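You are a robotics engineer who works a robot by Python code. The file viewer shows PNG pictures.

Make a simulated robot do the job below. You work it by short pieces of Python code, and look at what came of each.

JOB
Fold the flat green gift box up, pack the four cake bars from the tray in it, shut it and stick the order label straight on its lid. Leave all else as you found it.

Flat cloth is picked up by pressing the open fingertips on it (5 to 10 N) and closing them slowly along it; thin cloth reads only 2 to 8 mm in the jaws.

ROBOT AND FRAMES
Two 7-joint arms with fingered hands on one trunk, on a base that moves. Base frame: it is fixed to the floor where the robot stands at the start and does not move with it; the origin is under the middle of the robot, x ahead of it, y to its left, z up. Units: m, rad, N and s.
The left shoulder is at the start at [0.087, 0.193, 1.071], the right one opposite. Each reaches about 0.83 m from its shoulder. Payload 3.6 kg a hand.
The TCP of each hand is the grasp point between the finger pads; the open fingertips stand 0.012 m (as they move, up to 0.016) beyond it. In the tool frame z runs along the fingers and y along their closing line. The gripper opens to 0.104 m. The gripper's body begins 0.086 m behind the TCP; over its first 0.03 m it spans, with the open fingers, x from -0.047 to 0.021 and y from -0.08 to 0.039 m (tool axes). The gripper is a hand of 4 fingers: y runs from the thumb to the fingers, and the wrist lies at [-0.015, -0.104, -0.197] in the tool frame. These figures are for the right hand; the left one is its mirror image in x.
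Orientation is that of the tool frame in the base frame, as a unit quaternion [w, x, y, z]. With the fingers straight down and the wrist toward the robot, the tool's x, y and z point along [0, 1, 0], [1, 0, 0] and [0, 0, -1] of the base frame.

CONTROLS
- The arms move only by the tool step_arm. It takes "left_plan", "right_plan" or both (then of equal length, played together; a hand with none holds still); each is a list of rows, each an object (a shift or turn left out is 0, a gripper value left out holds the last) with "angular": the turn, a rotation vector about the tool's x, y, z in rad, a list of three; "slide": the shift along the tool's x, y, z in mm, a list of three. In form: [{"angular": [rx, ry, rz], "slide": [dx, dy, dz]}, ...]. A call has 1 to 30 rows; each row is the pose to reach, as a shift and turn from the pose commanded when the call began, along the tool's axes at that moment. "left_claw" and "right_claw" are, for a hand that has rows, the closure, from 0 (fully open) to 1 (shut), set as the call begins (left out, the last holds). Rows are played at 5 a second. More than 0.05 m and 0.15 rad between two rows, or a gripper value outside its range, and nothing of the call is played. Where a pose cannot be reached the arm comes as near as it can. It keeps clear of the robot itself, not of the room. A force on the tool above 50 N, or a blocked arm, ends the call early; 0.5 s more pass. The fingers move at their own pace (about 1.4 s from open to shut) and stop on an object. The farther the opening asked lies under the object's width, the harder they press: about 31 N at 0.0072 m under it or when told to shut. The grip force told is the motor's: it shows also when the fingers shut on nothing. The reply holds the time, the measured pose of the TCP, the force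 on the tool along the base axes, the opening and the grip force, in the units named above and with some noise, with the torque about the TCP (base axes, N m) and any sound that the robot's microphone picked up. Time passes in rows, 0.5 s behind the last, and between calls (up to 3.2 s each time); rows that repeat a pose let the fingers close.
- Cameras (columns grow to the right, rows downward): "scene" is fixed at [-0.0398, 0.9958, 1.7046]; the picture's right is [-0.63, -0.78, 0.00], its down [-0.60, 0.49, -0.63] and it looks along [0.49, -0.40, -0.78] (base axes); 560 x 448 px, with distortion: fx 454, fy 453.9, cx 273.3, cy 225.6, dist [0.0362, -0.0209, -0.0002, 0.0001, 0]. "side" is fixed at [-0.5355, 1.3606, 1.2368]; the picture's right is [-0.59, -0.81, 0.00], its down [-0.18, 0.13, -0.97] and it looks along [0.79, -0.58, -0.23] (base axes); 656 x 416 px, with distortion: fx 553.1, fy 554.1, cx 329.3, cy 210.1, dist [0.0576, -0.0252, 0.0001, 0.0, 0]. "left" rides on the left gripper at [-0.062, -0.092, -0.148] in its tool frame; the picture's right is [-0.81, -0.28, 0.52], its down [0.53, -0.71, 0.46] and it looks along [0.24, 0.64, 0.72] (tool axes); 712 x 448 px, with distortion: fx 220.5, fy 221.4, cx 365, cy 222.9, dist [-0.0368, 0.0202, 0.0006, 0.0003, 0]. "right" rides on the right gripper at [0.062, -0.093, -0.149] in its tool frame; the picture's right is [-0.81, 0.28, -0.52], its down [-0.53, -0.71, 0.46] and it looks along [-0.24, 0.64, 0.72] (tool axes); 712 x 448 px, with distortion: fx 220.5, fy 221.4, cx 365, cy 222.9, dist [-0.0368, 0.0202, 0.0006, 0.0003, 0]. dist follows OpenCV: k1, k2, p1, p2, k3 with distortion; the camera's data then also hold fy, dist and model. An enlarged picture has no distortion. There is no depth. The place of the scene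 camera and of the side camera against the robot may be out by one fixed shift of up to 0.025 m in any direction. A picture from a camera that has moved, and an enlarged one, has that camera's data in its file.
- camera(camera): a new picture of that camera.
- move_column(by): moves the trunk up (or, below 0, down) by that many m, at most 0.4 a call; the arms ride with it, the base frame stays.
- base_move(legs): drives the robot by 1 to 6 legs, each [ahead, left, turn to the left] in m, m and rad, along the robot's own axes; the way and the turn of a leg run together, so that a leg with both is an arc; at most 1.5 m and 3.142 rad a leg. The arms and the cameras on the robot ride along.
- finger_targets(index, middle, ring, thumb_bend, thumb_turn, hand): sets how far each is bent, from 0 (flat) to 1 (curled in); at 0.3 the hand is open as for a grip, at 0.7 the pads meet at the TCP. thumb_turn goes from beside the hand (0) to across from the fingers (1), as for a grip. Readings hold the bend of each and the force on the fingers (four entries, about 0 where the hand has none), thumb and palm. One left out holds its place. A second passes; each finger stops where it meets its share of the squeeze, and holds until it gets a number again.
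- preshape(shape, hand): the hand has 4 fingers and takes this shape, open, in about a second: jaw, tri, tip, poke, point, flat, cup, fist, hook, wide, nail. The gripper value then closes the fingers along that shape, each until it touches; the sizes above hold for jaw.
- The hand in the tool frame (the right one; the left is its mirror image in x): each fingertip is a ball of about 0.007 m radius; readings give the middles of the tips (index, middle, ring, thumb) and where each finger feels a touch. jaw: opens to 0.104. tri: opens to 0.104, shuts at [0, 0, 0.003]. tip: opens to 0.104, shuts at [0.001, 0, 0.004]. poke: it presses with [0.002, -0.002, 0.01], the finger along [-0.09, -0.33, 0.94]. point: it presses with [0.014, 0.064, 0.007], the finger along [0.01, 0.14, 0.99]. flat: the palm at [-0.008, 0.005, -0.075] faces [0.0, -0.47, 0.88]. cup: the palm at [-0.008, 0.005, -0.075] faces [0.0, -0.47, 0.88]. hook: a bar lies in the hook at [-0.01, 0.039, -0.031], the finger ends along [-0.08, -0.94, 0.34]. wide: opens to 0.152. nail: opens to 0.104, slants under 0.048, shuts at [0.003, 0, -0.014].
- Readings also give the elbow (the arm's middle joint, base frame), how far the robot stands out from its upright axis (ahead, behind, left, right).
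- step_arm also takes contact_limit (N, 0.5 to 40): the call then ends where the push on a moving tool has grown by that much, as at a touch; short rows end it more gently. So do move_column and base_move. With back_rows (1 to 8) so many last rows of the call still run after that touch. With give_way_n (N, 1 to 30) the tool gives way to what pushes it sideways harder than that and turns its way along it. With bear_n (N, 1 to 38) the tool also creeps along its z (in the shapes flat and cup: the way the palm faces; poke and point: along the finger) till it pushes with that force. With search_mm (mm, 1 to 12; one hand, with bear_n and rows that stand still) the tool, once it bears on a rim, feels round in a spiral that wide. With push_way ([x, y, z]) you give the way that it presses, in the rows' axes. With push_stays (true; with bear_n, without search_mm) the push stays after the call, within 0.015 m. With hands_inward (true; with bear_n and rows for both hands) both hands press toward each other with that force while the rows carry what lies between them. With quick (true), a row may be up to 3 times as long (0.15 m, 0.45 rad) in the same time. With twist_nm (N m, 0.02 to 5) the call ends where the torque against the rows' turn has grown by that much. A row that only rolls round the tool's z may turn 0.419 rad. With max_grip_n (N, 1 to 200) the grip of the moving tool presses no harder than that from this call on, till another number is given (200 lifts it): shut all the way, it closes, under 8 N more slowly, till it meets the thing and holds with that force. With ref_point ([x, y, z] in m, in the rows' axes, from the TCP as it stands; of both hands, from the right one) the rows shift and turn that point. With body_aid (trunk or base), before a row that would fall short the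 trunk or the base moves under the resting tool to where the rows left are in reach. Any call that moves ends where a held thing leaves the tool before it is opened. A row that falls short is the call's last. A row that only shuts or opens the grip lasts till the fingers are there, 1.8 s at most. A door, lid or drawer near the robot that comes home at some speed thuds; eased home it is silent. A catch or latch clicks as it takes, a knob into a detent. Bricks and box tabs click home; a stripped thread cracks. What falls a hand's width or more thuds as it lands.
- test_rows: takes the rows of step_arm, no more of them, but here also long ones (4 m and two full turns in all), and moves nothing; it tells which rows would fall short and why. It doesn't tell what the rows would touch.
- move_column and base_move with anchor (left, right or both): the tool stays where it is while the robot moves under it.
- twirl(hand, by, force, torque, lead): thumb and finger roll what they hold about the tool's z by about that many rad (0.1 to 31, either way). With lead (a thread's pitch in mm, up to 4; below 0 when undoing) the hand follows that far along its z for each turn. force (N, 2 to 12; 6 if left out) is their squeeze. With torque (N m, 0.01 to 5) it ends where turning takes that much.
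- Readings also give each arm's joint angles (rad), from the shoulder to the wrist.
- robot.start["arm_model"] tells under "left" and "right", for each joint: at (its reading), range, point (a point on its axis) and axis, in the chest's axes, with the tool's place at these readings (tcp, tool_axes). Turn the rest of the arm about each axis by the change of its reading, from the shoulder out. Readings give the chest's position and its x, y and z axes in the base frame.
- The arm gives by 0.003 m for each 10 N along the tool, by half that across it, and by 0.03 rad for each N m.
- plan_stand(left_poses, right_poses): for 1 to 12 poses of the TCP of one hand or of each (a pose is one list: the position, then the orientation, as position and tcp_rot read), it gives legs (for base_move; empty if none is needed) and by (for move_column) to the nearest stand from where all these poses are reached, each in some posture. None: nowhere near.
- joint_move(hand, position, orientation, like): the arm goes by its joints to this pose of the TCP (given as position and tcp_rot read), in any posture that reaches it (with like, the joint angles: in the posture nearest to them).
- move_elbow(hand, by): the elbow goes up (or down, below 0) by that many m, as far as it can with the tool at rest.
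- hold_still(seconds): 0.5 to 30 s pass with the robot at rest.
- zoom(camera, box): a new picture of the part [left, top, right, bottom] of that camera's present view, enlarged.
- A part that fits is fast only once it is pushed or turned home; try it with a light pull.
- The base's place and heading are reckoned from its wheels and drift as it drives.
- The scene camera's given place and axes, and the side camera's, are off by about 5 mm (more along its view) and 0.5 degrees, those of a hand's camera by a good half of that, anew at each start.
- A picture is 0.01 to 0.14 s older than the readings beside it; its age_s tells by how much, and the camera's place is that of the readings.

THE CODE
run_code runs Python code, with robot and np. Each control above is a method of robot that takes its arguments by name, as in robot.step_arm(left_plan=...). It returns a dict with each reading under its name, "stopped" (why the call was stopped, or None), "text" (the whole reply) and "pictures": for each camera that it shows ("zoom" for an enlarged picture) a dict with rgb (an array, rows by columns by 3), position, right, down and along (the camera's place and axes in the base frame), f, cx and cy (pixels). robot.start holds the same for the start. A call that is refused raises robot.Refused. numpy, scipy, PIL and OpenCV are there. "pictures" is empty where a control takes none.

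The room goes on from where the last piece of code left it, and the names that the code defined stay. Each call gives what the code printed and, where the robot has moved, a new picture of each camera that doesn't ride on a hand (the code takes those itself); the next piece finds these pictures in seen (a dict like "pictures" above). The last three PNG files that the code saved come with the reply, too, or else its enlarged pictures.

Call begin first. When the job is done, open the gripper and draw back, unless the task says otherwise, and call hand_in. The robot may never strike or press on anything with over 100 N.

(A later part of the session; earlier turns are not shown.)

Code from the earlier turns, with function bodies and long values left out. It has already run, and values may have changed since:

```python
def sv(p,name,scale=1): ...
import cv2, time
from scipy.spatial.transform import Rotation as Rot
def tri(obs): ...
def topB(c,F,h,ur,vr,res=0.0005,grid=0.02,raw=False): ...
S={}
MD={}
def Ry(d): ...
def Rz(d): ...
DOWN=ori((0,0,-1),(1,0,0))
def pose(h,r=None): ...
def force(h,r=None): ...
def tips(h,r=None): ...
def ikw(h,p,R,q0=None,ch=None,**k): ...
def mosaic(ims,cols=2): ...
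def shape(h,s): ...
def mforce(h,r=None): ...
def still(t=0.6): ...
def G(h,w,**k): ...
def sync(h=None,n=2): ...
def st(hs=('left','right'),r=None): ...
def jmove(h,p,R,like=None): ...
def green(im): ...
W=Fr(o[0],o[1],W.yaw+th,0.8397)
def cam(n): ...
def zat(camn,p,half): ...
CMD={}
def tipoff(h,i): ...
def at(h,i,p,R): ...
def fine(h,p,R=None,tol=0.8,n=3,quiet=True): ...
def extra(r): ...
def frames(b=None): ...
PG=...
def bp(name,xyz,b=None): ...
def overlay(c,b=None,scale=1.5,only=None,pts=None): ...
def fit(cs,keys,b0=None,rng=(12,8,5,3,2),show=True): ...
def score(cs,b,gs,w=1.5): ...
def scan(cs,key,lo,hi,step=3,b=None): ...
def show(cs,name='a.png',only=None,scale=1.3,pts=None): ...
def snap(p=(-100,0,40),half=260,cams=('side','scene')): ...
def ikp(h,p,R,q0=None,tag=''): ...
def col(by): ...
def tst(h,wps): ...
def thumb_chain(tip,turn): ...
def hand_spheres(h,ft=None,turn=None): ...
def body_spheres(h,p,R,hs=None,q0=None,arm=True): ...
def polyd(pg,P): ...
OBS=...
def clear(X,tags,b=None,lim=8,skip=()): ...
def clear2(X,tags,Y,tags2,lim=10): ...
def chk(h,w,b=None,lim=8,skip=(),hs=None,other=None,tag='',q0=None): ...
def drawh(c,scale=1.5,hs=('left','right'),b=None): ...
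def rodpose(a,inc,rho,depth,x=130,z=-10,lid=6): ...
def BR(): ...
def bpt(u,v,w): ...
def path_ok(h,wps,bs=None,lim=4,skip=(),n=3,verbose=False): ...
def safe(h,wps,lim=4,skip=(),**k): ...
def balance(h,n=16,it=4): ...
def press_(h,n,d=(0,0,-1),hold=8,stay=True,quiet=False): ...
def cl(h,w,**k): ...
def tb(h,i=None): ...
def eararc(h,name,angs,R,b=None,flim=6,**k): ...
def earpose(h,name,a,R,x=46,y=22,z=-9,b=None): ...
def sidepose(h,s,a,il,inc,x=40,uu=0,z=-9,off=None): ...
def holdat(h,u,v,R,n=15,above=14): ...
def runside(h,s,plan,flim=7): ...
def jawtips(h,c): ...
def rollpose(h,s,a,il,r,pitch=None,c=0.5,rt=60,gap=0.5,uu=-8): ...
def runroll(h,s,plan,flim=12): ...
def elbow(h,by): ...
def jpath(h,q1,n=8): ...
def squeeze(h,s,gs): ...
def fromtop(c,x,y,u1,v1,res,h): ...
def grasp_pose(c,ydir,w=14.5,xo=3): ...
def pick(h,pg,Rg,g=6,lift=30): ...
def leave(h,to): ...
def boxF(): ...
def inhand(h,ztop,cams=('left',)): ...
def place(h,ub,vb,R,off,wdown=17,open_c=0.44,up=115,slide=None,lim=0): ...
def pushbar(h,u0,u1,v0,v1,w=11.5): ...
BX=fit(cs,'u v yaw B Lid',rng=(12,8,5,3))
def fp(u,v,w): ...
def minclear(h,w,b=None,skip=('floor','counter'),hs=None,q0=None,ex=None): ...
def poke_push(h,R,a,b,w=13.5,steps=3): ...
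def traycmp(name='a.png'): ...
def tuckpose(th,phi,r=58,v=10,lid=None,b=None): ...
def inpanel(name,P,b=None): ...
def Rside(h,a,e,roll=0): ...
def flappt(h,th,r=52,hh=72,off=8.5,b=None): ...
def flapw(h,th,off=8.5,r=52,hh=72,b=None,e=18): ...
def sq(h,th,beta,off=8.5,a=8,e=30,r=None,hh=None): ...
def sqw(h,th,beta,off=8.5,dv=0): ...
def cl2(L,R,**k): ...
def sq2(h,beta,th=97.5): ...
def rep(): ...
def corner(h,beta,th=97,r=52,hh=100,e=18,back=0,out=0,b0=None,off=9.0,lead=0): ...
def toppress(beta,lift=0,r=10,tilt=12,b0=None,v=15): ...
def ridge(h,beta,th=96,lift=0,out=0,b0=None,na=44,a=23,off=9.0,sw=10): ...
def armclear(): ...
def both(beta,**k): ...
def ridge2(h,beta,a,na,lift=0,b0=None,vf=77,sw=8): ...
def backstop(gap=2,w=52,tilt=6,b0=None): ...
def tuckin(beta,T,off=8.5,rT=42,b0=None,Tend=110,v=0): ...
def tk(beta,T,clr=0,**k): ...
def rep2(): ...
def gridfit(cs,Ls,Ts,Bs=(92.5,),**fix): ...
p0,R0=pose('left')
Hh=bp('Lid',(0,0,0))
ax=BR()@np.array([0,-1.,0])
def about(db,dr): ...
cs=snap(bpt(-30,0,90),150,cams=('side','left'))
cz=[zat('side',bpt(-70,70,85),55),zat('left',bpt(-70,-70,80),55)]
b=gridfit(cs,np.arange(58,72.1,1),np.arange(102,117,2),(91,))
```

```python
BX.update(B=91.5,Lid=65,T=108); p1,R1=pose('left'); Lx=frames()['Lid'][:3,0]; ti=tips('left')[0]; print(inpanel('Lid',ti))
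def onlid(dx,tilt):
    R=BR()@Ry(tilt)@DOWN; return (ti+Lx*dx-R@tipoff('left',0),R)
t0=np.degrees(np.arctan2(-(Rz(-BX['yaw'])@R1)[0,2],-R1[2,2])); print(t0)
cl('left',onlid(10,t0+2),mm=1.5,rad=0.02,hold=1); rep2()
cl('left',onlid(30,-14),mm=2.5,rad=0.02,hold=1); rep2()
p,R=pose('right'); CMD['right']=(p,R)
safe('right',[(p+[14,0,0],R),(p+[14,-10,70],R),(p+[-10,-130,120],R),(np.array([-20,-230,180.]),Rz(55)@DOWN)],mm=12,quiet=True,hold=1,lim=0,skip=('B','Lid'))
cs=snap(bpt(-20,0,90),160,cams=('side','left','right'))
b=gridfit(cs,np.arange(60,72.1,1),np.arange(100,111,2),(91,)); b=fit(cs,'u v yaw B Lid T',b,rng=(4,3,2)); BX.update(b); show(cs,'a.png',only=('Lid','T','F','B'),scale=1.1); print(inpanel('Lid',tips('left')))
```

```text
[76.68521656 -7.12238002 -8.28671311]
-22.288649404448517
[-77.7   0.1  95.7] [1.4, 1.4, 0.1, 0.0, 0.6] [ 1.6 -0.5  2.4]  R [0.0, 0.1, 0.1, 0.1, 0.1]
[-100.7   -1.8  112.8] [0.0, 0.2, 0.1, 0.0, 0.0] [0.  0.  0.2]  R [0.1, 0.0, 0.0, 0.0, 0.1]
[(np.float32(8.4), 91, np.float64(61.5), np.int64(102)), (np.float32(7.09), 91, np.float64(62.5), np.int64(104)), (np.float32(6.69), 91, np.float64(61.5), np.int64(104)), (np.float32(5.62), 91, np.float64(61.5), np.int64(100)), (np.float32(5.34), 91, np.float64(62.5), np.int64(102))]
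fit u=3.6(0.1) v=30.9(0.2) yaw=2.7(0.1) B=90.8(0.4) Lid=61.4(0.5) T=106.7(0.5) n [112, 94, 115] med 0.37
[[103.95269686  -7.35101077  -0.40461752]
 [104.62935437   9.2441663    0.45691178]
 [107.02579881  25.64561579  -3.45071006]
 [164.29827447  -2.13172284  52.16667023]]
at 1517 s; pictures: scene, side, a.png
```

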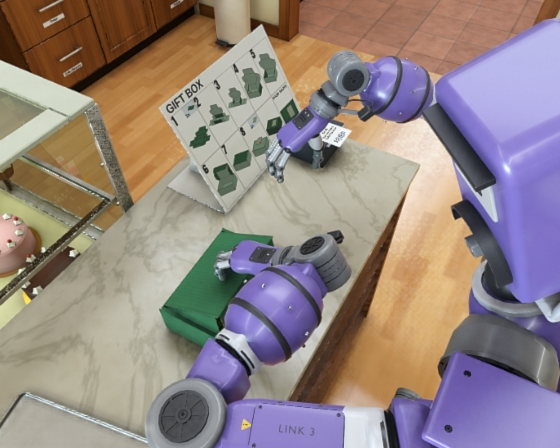

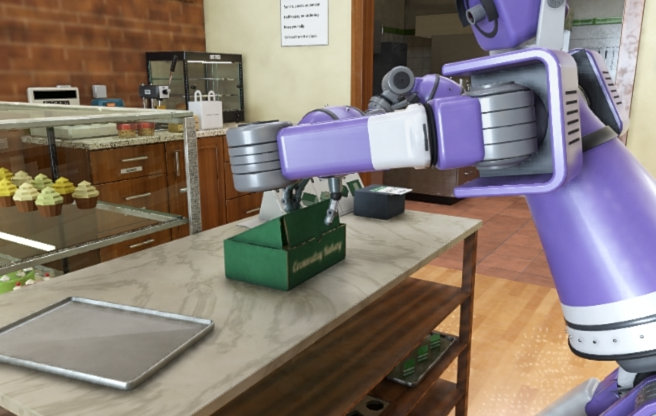

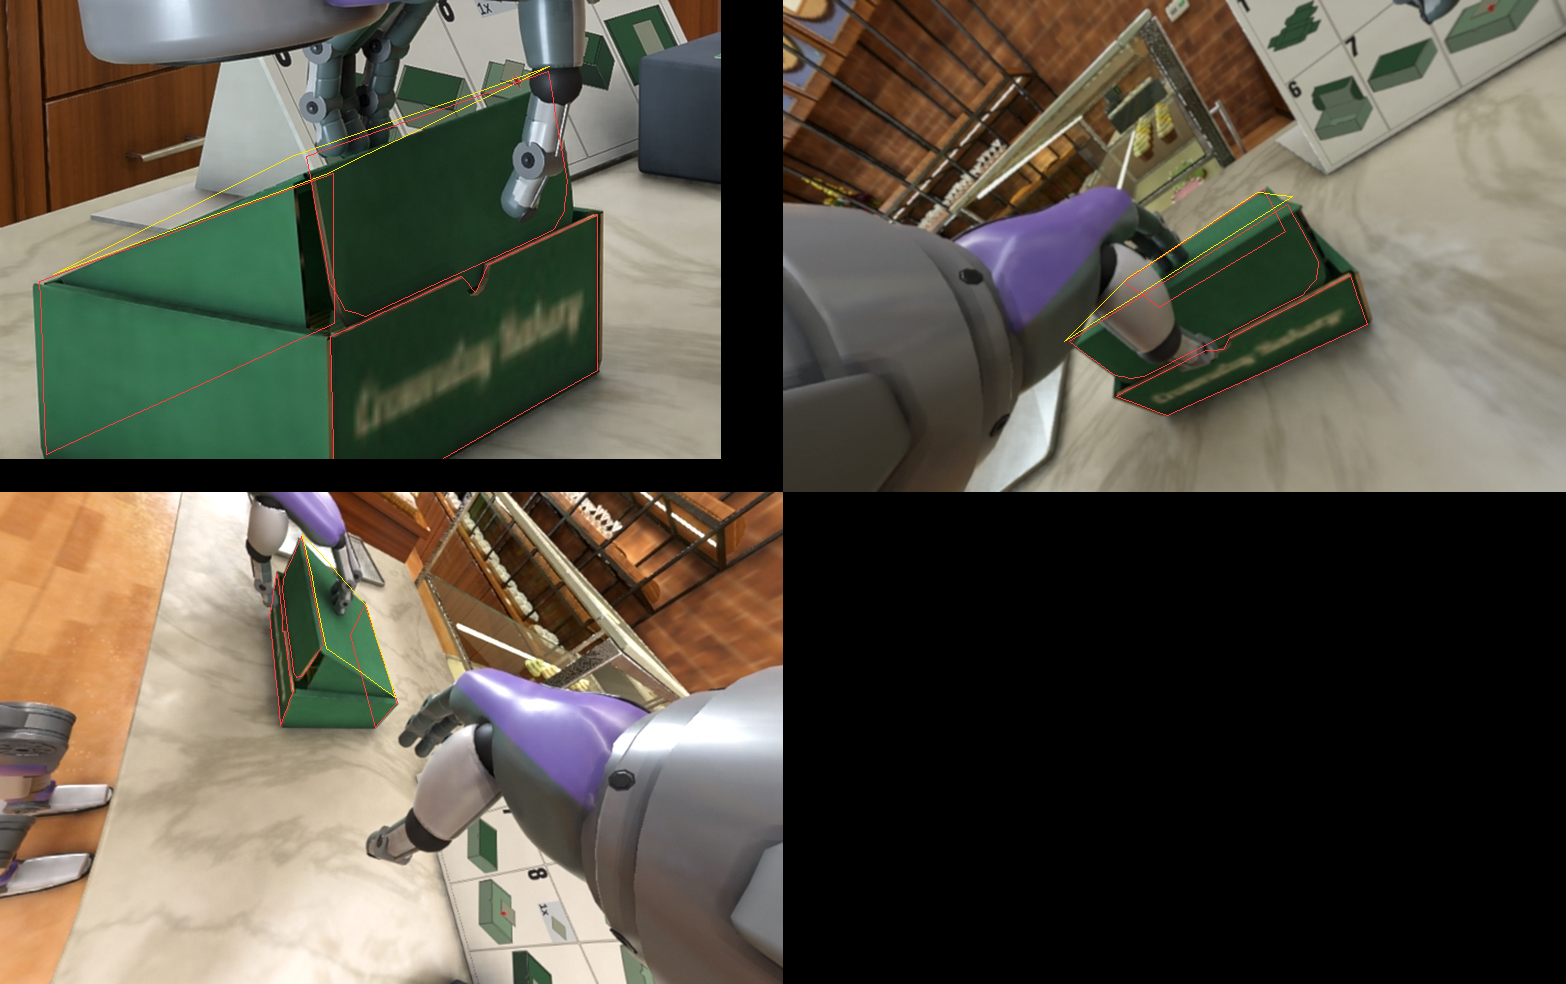

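```python
BX.update(B=91,Lid=65.5,T=104); R=BR()@Ry(-10)@DOWN
def lidpress(beta,x=106,v=-4):
    b=dict(BX,Lid=beta+90-BX['B']); return at('left',0,bp('Lid',(x,v,-8.5),b),R)
for beta in (70,76,82,86,89,91.5):
    r=cl('left',lidpress(beta),mm=2,rad=0.03,hold=0,contact_limit=12); e=extra(r); still(0.5); print(beta,tb('left',0),S['left_finger forces'][:3],mforce('left').round(1),e[:200] if e else '')
    if r['stopped'] or mforce('left')[2]>14: break
cs=snap(bpt(-20,0,70),160,cams=('side','left','right')); sv(mosaic([c['rgb'] for c in cs]+[zat('right',bpt(0,0,70),130)['rgb']]),'a.png',1)
```

```text
70 [-22.7  -6.4 129.2] [0.9, 2.1, 0.0] [ 1.8 -0.1  2.6] 
76 [-26.7  -1.2 115.5] [0.1, 2.1, 0.1] [0.1 0.3 2. ] 
82 [-30.4  -4.8 107.3] [0.1, 2.0, 0.0] [0.4 0.6 1.9] 
86 [-32.9  -4.3  96.6] [0.1, 2.1, 0.0] [-0.1 -0.9  2.7] 
89 [-32.4  -4.   93.9] [0.1, 3.1, 0.0] [-0.5 -0.1  3.4] 
91.5 [-34.7  -2.8  87.4] [0.0, 2.0, 0.0] [ 0.9 -0.4  2.2]
at 1529 s; pictures: scene, side, a.png
```

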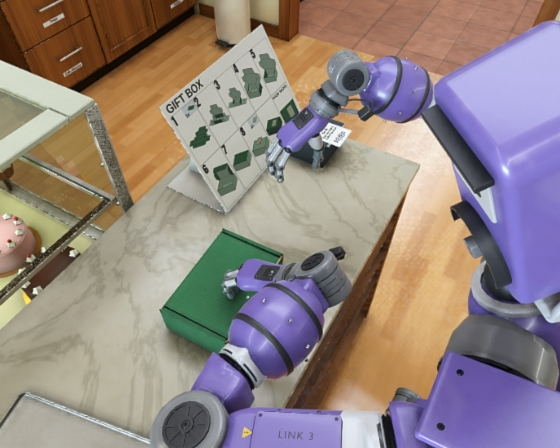

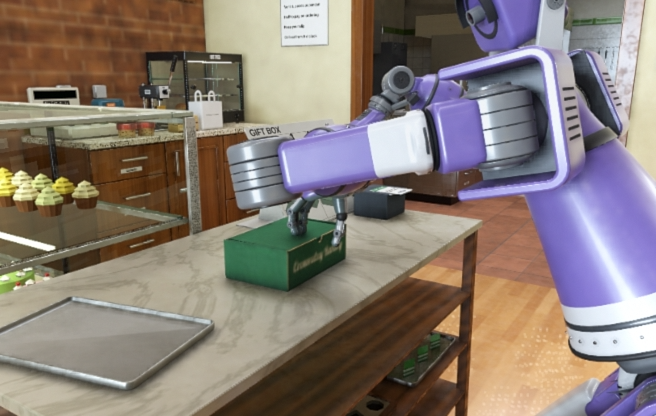

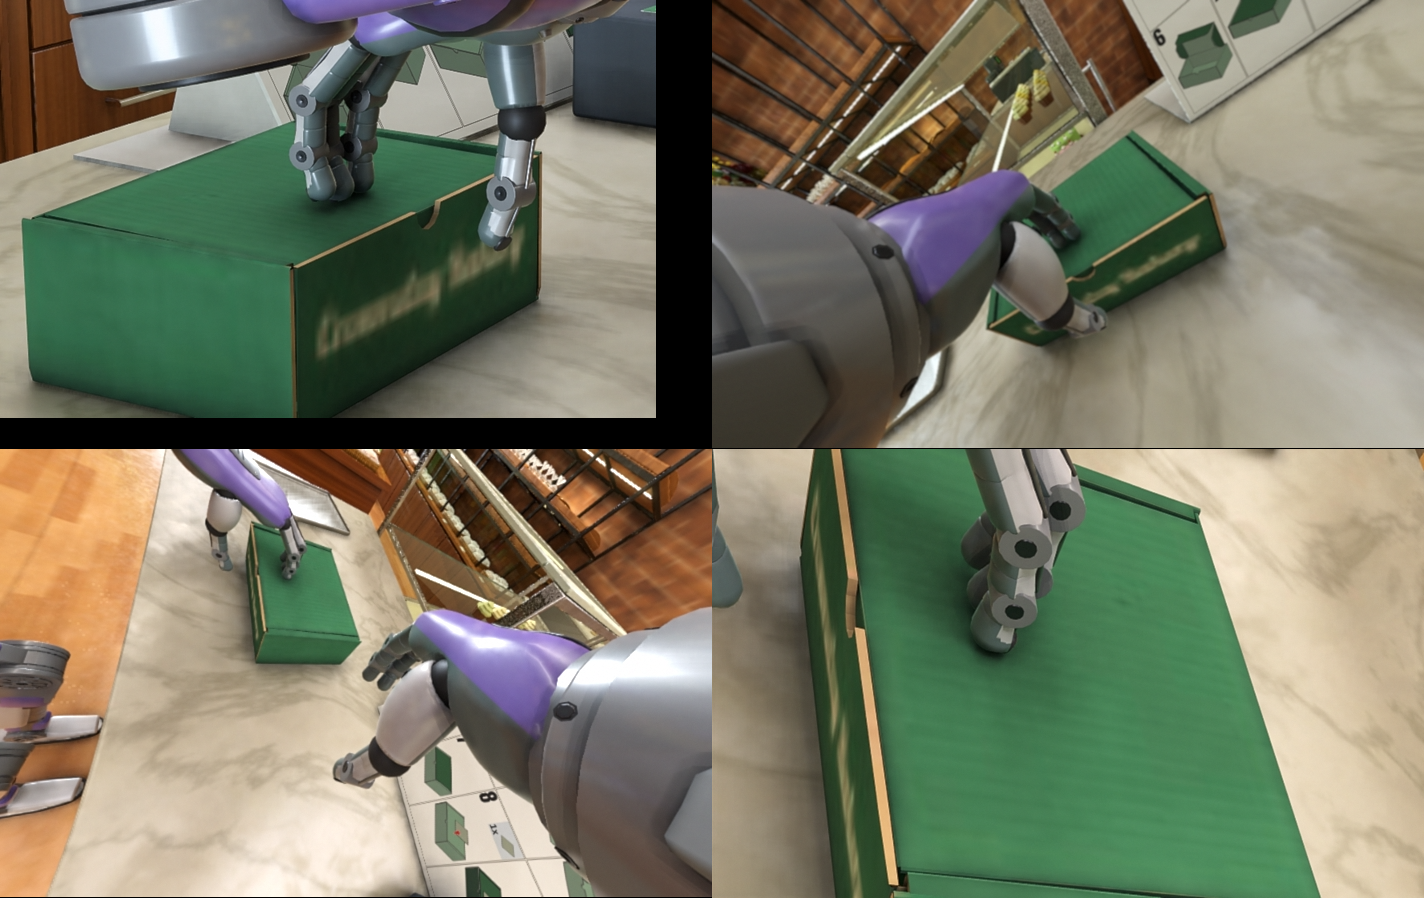

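```python
print(S['text'][:600])
p,R=pose('left'); r=cl('left',[(p+[0,0,10],R),(p+[0,0,50],R)],mm=2.5,hold=1); print(extra(r))
safe('left',[(p+[10,120,80],DOWN),(np.array([-40,280,170.]),DOWN)],mm=16,quiet=True,hold=1,skip=tuple(PG)); still(3)
cs=snap(bpt(0,0,60),160,cams=('side','scene','left','right')); BX.update(Lid=89,B=90.5,T=90,DL=90,DR=90)
b=fit(cs,'u v yaw B Lid',rng=(5,3,2)); BX.update(b); sv(mosaic([c['rgb'] for c in cs[:2]]+[zat('left',bpt(0,0,70),130)['rgb'],zat('right',bpt(0,0,70),130)['rgb']]),'a.png',1)
```

```text
time: 1528.7
left_position: [0.3417, 0.7563, 0.9241]
left_tcp_rot: [0.045, 0.549, 0.831, 0.074]
left_wrist_force: [1.4, 1.1, 2.5]
left_mean force: [1.04, -0.07, 2.17]
left_ft_torque: [0.01, -0.09, 0.0]
left_opening: 0.0667
left_gripper_force: 0.1
left_shape: jaw
left_bend: [0.45, 0.44, 0.45, 0.45, 0.99]
left_finger forces: [0.0, 2.0, 0.0, 0.0, 0.0, 0.1]
left_fingertips: [[-0.006, 0.0407, 0.004], [0.0104, 0.0401, 0.0044], [0.0273, 0.0399, -0.0002], [-0.0001, -0.04, 0.003]]
left_touch: [-, [0.0079, 0.0401, 0.0121], -, -]
left_joint angles: [1.836, 0.553, -1.599, 2.302, 0.518, -1.756, 1.71]
left_

fit u=2.5(0.1) v=32.4(0.2) yaw=2.7(0.1) B=94.5(0.2) Lid=89.0(0.2) n [96, 98, 74, 63] med 0.55
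at 1540 s; pictures: scene, side, a.png
```

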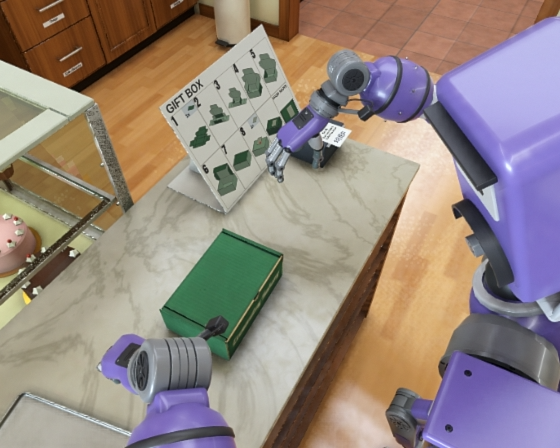

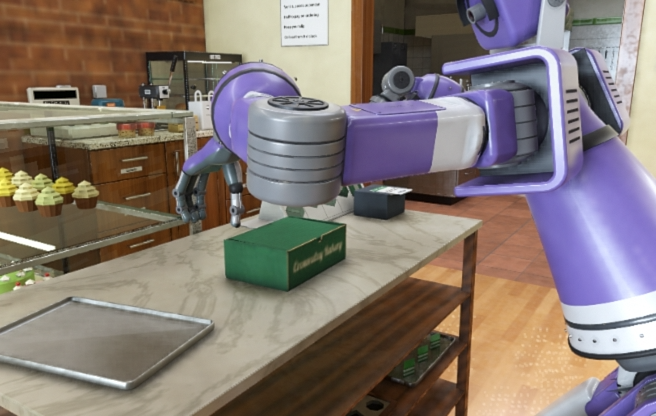

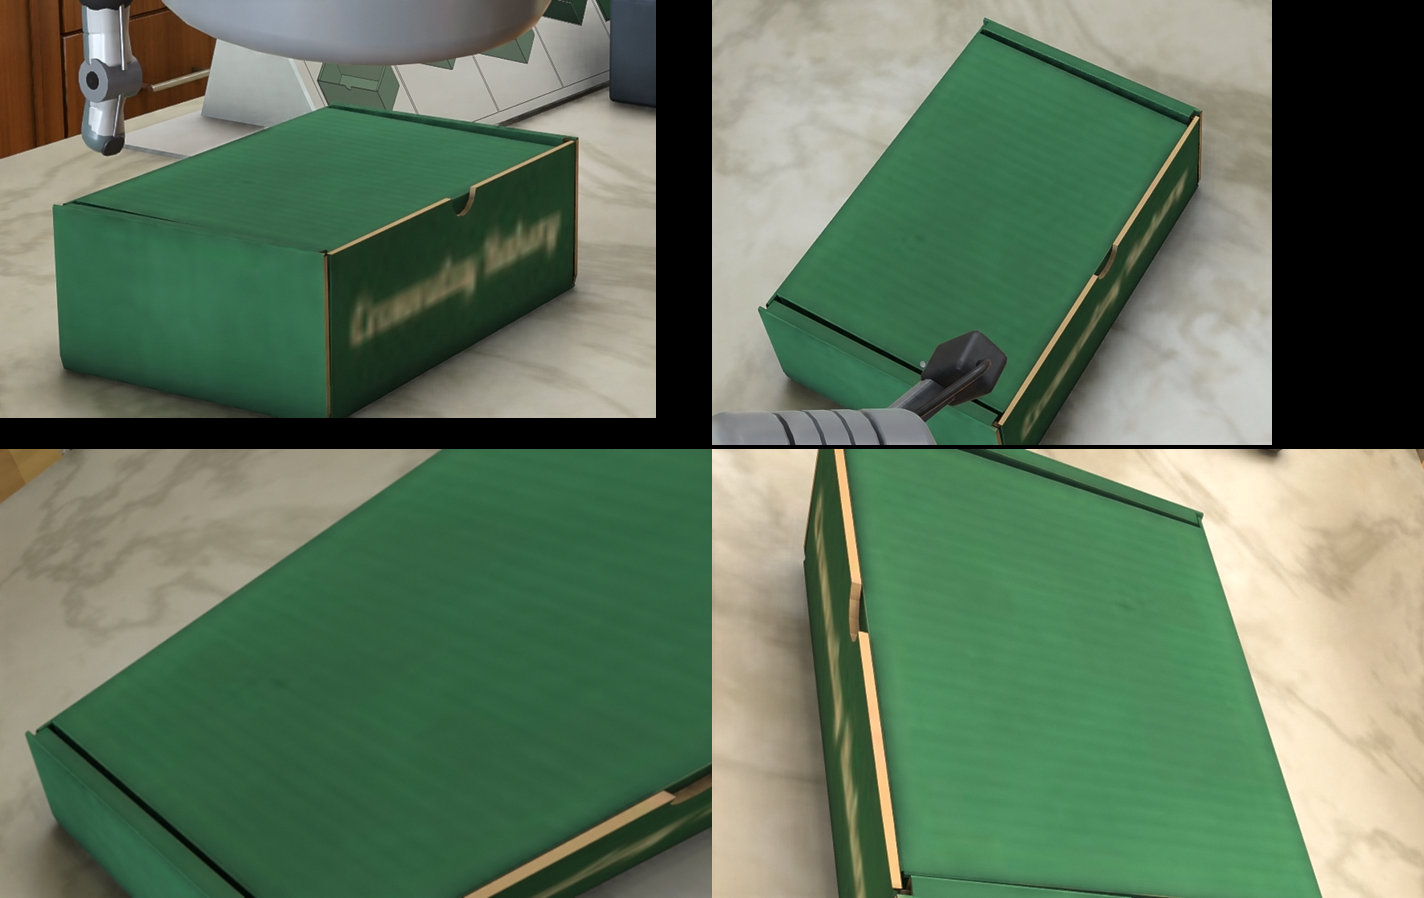

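```python
BX.update(B=91,Lid=89)
h='right'; sync(); st(h)
ws=[(np.array([-60,-330,170.]),Rz(10)@DOWN),(np.array([-110,-440,140.]),Rz(-10)@Ry(-25)@DOWN)]
print(tst(h,ws),path_ok(h,ws,lim=15))
safe(h,ws,mm=16,rad=0.08,quiet=True,hold=1); st(h)
cR=cam('right'); z1=zat('right',(0,-500,70),100); z2=zat('scene',(10,-500,70),90); z3=zat('side',(10,-500,70),100)
sv(mosaic([cR['rgb'],z1['rgb'],z2['rgb'],z3['rgb']]),'a.png',1.1)
```

```text
R p[ -20.8 -229.8  181.3] z[ 0.   -0.01 -1.  ] y[ 0.57  0.82 -0.  ] F[ 0.1 -0.1  0. ] op 70.1 g 0.2 ff[0.0, 0.0, 0.1, 0.0, 0.0, 0.0] q[ 1.58  1.03 -0.77  1.8   1.61 -1.38 -0.32]
True True
R p[-110.  -440.   138.4] z[ 0.41 -0.06 -0.91] y[ 0.89 -0.16  0.42] F[ 0.7 -0.5 -0.4] op 70.1 g 0.2 ff[0.0, 0.0, 0.0, 0.1, 0.1, 0.1] q[ 1.56  1.97 -1.43  2.31  0.29 -0.5   1.43]
at 1545 s; pictures: scene, side, a.png
```

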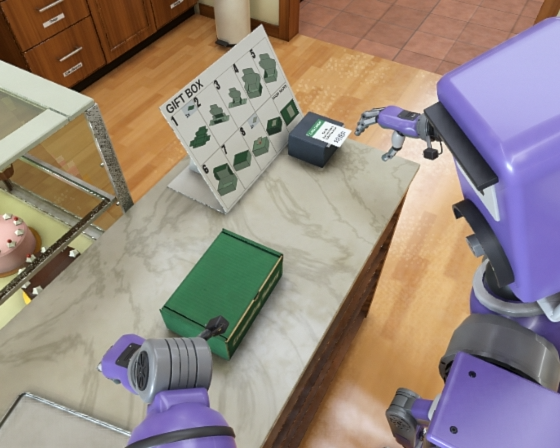

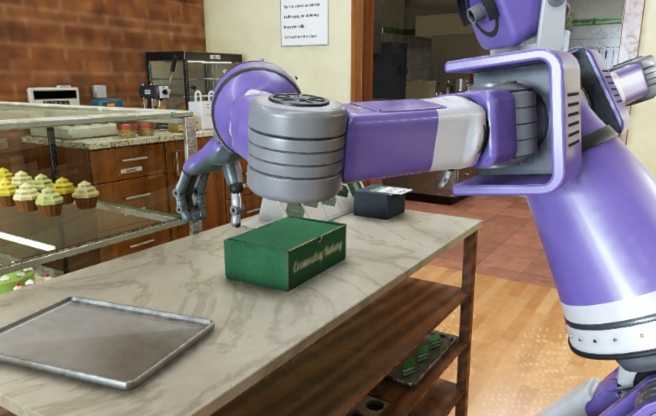

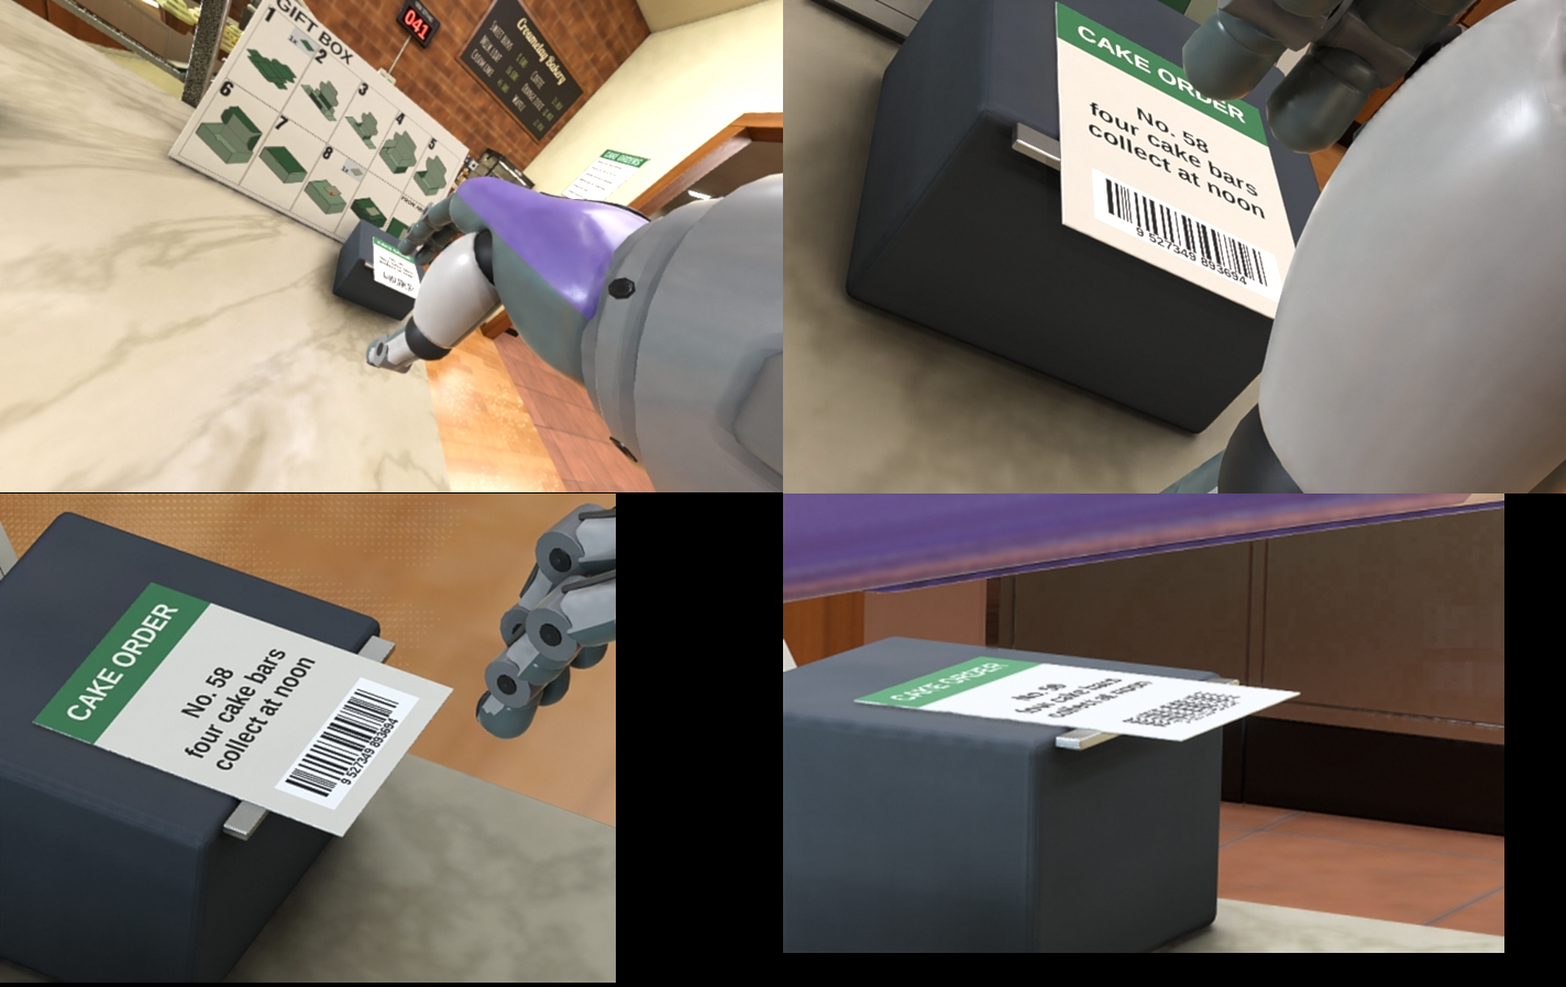

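```python
obs={'FL':[(z1,(248,2.7)),(z2,(30.9,208.4)),(z3,(63.5,189.3))],'FR':[(z2,(138.2,82)),(z3,(166.2,148.4))],'NR':[(z2,(411.8,178.4)),(z3,(471.6,181.1))],'NL':[(z1,(254.4,203.6)),(z2,(312.7,312.9)),(z3,(363.5,225.6))],
 'barL':[(z1,(207.5,125)),(z2,(221,310)),(z3,(269,227))]}
LC={}
for k,o in obs.items():
    P,e=tri(o); LC[k]=W.l(P)*1000; print(k,LC[k].round(1),np.round(np.array(e)*1000,1))
print(np.linalg.norm(LC['FL']-LC['NL']),np.linalg.norm(LC['FR']-LC['NR']),np.linalg.norm(LC['NL']-LC['NR']),np.linalg.norm(LC['FL']-LC['FR']))
hL=np.mean([LC[k][2] for k in ('FL','NL')])/1000
sv(mosaic([topB(c,W,hL,(-0.06,0.14),(-0.6,-0.42),0.0004,grid=0.02) for c in (z1,z2,z3)]),'a.png',1)
```

```text
FL [  80.4 -461.3   74.9] [1.  1.  0.3]
FR [  80.7 -532.7   76.2] [2. 2.]
NR [ -20.2 -535.3   75.8] [0.6 0.6]
NL [ -19.8 -461.5   74.9] [0.9 0.8 0.1]
barL [   5.1 -448.3   74.2] [0.5 0.5 0.7]
100.1799817893784 100.97471887632538 73.805912729207 71.398852897285
at 1545 s; pictures: a.png
```

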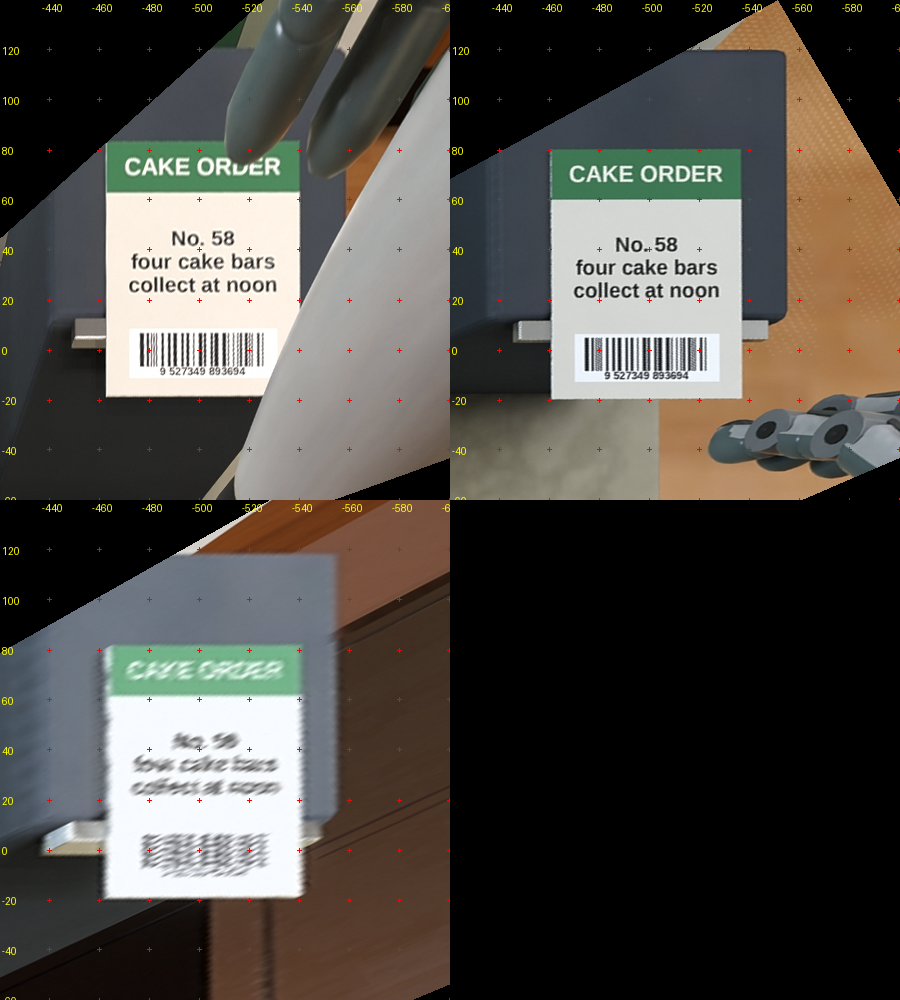

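```python
OBS['printer']=(np.array([[12.,-556],[122,-556],[122,-438],[12,-438]]),0,74)
OBS['bar']=(np.array([[4.,-548],[12,-548],[12,-446],[4,-446]]),70,74.5)
shape('right','tri'); G('right',(None,None),c=0.66,hold=4,quiet=True,max_grip_n=8); print(np.array(S['right_fingertips'])*1000); print(MD['right']['rg'].round(2).tolist())
def lab_pick(phi,back=0,up=0):
    R=Ry(-phi)@DOWN; return (np.array([-7-back,-499.5,75.2+up])-R@np.array([0,0,3.4]),R)
def lab_place(phi,up=0):
    R=BR()@Ry(-phi)@DOWN; return (bpt(-35,0,114+up),R)
rng=np.random.default_rng(0); rg=MD['right']['rg']
for name,w in (('pick',lab_pick(64)),('place',lab_place(68))):
    sols=[]
    for i in range(60):
        q0=rg[:,0]+(rg[:,1]-rg[:,0])*rng.random(7); q,e,P=ikw('right',w[0],w[1],q0)
        m=np.minimum(q-rg[:,0],rg[:,1]-q).min()
        if e<0.001 and m>0.25:
            X,tags,_=body_spheres('right',w[0],w[1],None,q); c=clear(X,tags,None,60,('printer','bar')+tuple(PG)); sols.append((round(q[2],2),q.round(2).tolist(),round(m,2),(W.l(P[3])*1000).round().tolist(),c))
    sols.sort(key=lambda x:x[0]); print(name); [print('  ',s[1:]) for s in sols[::max(1,len(sols)//10)]]
```

```text
[[  8.6  24.6   3.7]
 [ -8.7  24.8   4.3]
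 [-24.5  -7.1 -55.5]
 [ -0.5 -25.6   2.9]]
[[-1.15, 2.97], [-0.4, 2.57], [-2.57, 2.57], [0.03, 2.51], [-2.86, 2.86], [-2.01, 2.01], [-3.0, 3.0]]
pick
   ([0.23, 1.35, -0.39, 1.54, 1.4, 0.84, -0.06], np.float64(0.98), [-460.0, -498.0, 249.0], {'counter': (27.6, 'forearm')})
   ([0.1, 1.08, 0.05, 1.54, 0.97, 0.56, 0.12], np.float64(0.98), [-495.0, -470.0, 184.0], {'counter': (27.6, 'forearm')})
   ([-0.84, 1.87, 0.19, 1.54, 1.86, 1.32, -0.02], np.float64(0.31), [-363.0, -493.0, 327.0], {'counter': (27.6, 'forearm')})
   ([0.17, 0.83, 0.27, 1.54, 0.29, 0.4, 0.59], np.float64(0.98), [-504.0, -431.0, 128.0], {'counter': (27.6, 'forearm')})
   ([0.57, 0.26, 0.83, 1.54, 1.76, -0.82, -1.46], np.float64(0.66), [-422.0, -298.0, 38.0], {'counter': (27.5, 'forearm')})
   ([0.58, 0.25, 0.85, 1.54, -1.4, 0.84, 1.68], np.float64(0.65), [-419.0, -295.0, 37.0], {'counter': (27.5, 'forearm')})
   ([0.59, 0.24, 0.86, 1.54, 1.72, -0.86, -1.45], np.float64(0.64), [-415.0, -292.0, 37.0], {'counter': (27.6, 'forearm')})
   ([0.65, 0.19, 0.93, 1.54, 1.63, -0.94, -1.44], np.float64(0.59), [-398.0, -279.0, 36.0], {'counter': (27.6, 'forearm')})
   ([0.67, 0.18, 0.96, 1.54, 1.61, -0.97, -1.44], np.float64(0.58), [-392.0, -275.0, 36.0], {'counter': (27.6, 'forearm')})
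   ([0.76, 0.13, 1.06, 1.54, 1.51, -1.07, -1.44], np.float64(0.53), [-369.0, -261.0, 39.0], {'counter': (26.8, 'forearm')})
   ([0.88, 0.07, 1.19, 1.54, 1.38, -1.21, -1.46], np.float64(0.47), [-337.0, -245.0, 48.0], {'counter': (23.5, 'forearm')})
place
   ([1.02, 0.36, -1.38, 1.99, -1.21, -1.37, 1.47], np.float64(0.52), [-305.0, -279.0, 73.0], {'counter': (40.6, 'forearm')})
   ([0.85, 0.31, -1.21, 1.99, 1.84, 1.2, -1.73], np.float64(0.52), [-346.0, -266.0, 49.0], {'counter': (44.0, 'forearm')})
   ([0.8, 0.29, -1.15, 1.99, 1.82, 1.15, -1.74], np.float64(0.52), [-358.0, -261.0, 43.0], {'counter': (46.0, 'forearm')})
   ([0.71, 0.25, -1.06, 1.99, -1.38, -1.04, 1.38], np.float64(0.52), [-381.0, -248.0, 33.0], {'counter': (50.1, 'forearm')})
   ([0.62, 0.19, -0.96, 1.99, 1.71, 0.92, -1.79], np.float64(0.52), [-408.0, -231.0, 25.0], {'counter': (53.4, 'forearm')})
   ([0.51, 0.11, -0.85, 1.99, -1.5, -0.79, 1.33], np.float64(0.51), [-436.0, -207.0, 19.0], {'counter': (55.2, 'forearm')})
   ([0.5, 0.09, -0.83, 1.99, 1.63, 0.76, -1.81], np.float64(0.49), [-441.0, -203.0, 18.0], {'counter': (55.2, 'forearm')})
   ([0.45, 0.04, -0.77, 1.99, 1.59, 0.69, -1.82], np.float64(0.45), [-456.0, -189.0, 18.0], {'counter': (55.2, 'forearm')})
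   ([0.43, 0.03, -0.76, 1.99, 1.58, 0.66, -1.82], np.float64(0.43), [-460.0, -184.0, 18.0], {'counter': (55.2, 'forearm')})
   ([0.41, 0.01, -0.74, 1.99, 1.56, 0.64, -1.82], np.float64(0.41), [-465.0, -179.0, 18.0], {'counter': (55.2, 'forearm')})
   ([0.36, -0.06, -0.68, 1.99, 1.5, 0.55, -1.81], np.float64(0.35), [-481.0, -160.0, 20.0], {'counter': (55.2, 'forearm')})
at 1548 s; pictures: scene, side
```

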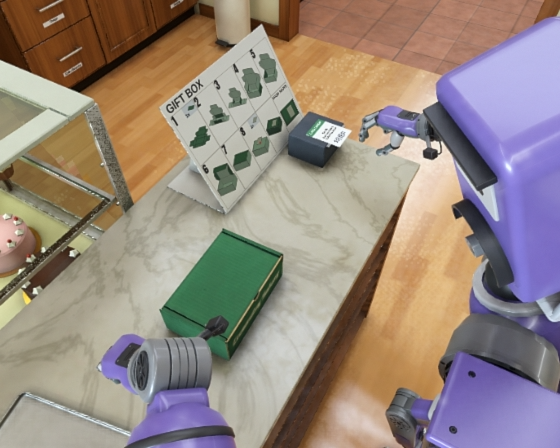

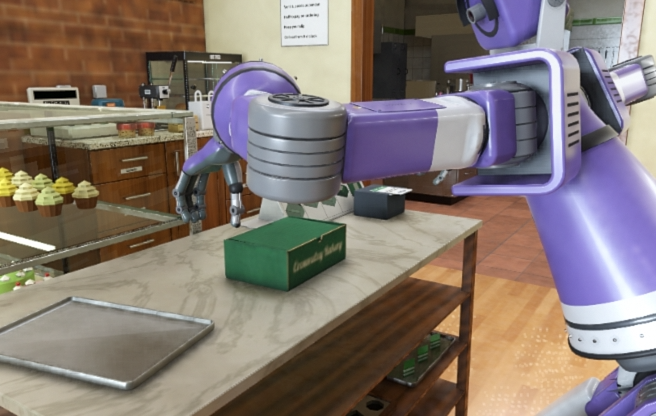

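```python
h='right'; sync(); pq=np.array([-50,-420,190.]); Rq=Ry(-58)@DOWN
q1=ikp(h,pq,Rq,[0.7,0.3,0.6,1.9,1.3,-0.9,-1.0]); jpath(h,q1)
```

```text
[ 0.34  0.36  0.73  2.18  1.17 -0.7  -0.52] err 0.000 marg 0.34 el/wr [[-487, -324, 46], [-218, -435, 211]]
[-109. -441.  140.] [-547. -493.  380.] {}
[ -52. -368.  160.] [-487. -506.  362.] {}
[ -15. -294.  182.] [-437. -508.  327.] {}
[   6. -234.  210.] [-401. -498.  279.] {}
[  17. -205.  241.] [-383. -479.  225.] {}
[  22. -213.  265.] [-384. -451.  168.] {}
[  20. -259.  269.] [-403. -416.  116.] {}
[   0. -333.  244.] [-439. -373.   74.] {}
[ -50. -420.  190.] [-487. -324.   46.] {}
at 1549 s; pictures: scene, side
```

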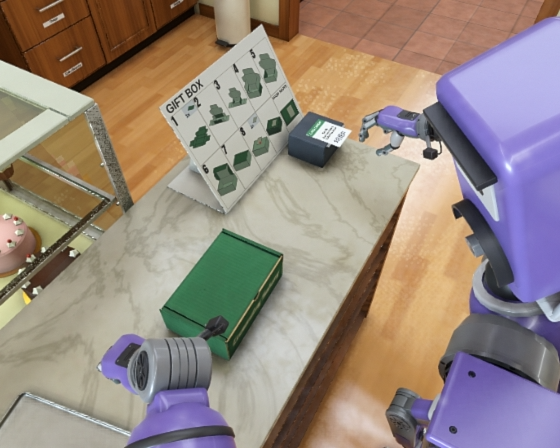

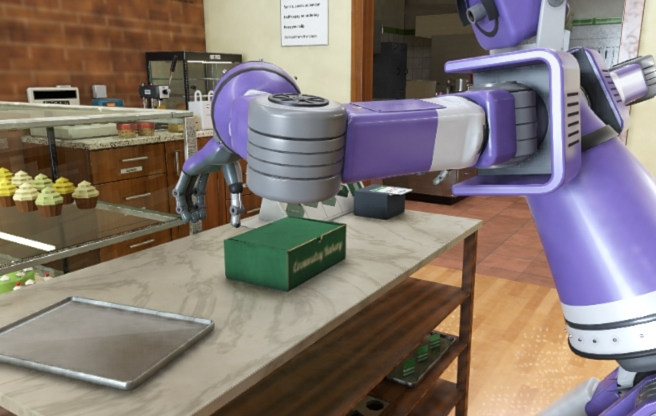

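```python
safe(h,[(np.array([-70,-380,210.]),Rz(-5)@Ry(-25)@DOWN)],mm=14,quiet=True,hold=1); st(h)
pq=np.array([-30,-340,210.]); Rq=Ry(-58)@DOWN
q1=ikp(h,pq,Rq,[0.5,0.3,0.6,2.0,1.0,-0.8,-0.5]); jpath(h,q1)
jmove(h,pq,Rq,like=q1); sync(); armclear()
ws=[lab_pick(62,45,50),lab_pick(64,35,5),lab_pick(64)]
print(tst(h,ws+[lab_pick(64,15,60),lab_pick(66,15,100),(np.array([-25,-250,175.]),Ry(-68)@DOWN),lab_place(68,50),lab_place(68)]))
```

```text
R p[ -71.2 -381.4  210.8] z[ 0.42 -0.04 -0.91] y[ 0.9  -0.08  0.42] F[-0.6  0.  -0.6] op 34.7 g 0.1 ff[0.0, 0.0, 0.0, 0.0, 0.1, 0.0] q[ 1.47  1.86 -0.99  2.37  0.75 -0.7   1.13]
 [ 0.39  0.35  0.5   2.36  0.7  -0.72 -0.12] err 0.000 marg 0.15 el/wr [[-468, -316, 36], [-198, -355, 231]]
[ -72. -380.  211.] [-511. -500.  376.] {}
[ -41. -308.  217.] [-461. -507.  347.] {}
[ -24. -245.  229.] [-420. -504.  307.] {}
[ -14. -199.  246.] [-392. -492.  258.] {}
[  -9. -177.  265.] [-379. -471.  205.] {}
[  -4. -184.  279.] [-381. -442.  152.] {}
[  -1. -217.  278.] [-398. -406.  103.] {}
[  -7. -272.  256.] [-428. -364.   64.] {}
[ -30. -340.  210.] [-468. -316.   36.] {}

R p[ -29.2 -340.3  210.1] z[ 0.85 -0.   -0.53] y[0.53 0.   0.85] F[-0.1  0.2  0. ] op 34.8 g 0.1 ff[0.0, 0.0, 0.1, 0.0, 0.1, 0.1] q[ 0.52  1.82 -0.59  2.36  2.32  0.98 -0.78]
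     [('l', [-357.0, 488.0, 320.0], {}), ('r', [-443.0, -501.0, 388.0], {})]
True
at 1556 s; pictures: scene, side
```

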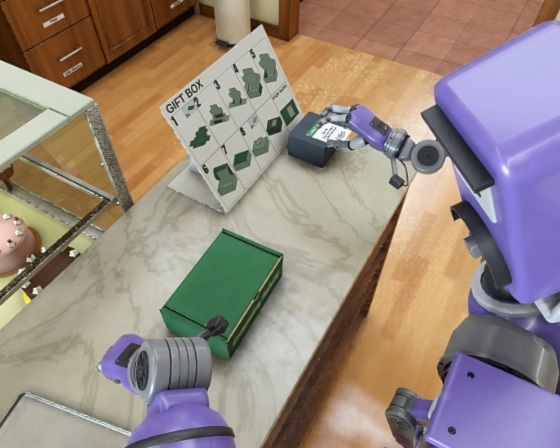

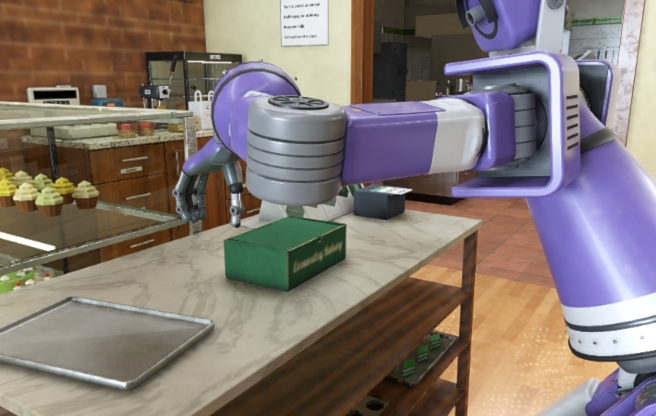

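```python
G(h,(None,None),c=0.62,hold=2,quiet=True)
safe(h,[lab_pick(62,50,50),lab_pick(64,38,3)],mm=12,rad=0.06,quiet=True,hold=1,lim=6); fine(h,*lab_pick(64,32,0)); st(h); armclear(); print(tips(h).round(1))
z1=zat('right',(10,-500,72),75); z2=zat('scene',(-10,-500,70),90); z3=zat('side',(-10,-500,70),90)
pts=np.array([[-19.5,-461.5,75.3],[-19.5,-537.5,75.3],[80.5,-461.5,75.3],[80.5,-537.5,75.3]]+tips(h)[[0,1,3]].tolist())
sv(mosaic([overlay(c,only=(),scale=1.1,pts=pts) for c in (z1,z2,z3)]),'a.png',1)
```

```text
R p[ -42.9 -499.    75.9] z[ 0.9   0.   -0.44] y[ 0.44 -0.    0.9 ] F[-0.1  0.5 -0.7] op 38.6 g 0.0 ff[0.0, 0.1, 0.1, 0.0, 0.1, 0.1] q[ 0.47  1.53 -0.87  1.62  1.57  1.08 -0.08]
     [('l', [-357.0, 488.0, 320.0], {}), ('r', [-447.0, -507.0, 291.0], {'counter': (39.7, 'cam'), 'printer': (39.5, 'middle3'), 'bar': (32.5, 'middle3')})]
[[ -27.5 -490.3   98.8]
 [ -28.2 -506.8   97.3]
 [ -95.9 -523.6   93.8]
 [ -51.7 -499.5   48.9]]
at 1563 s; pictures: scene, side, a.png
```

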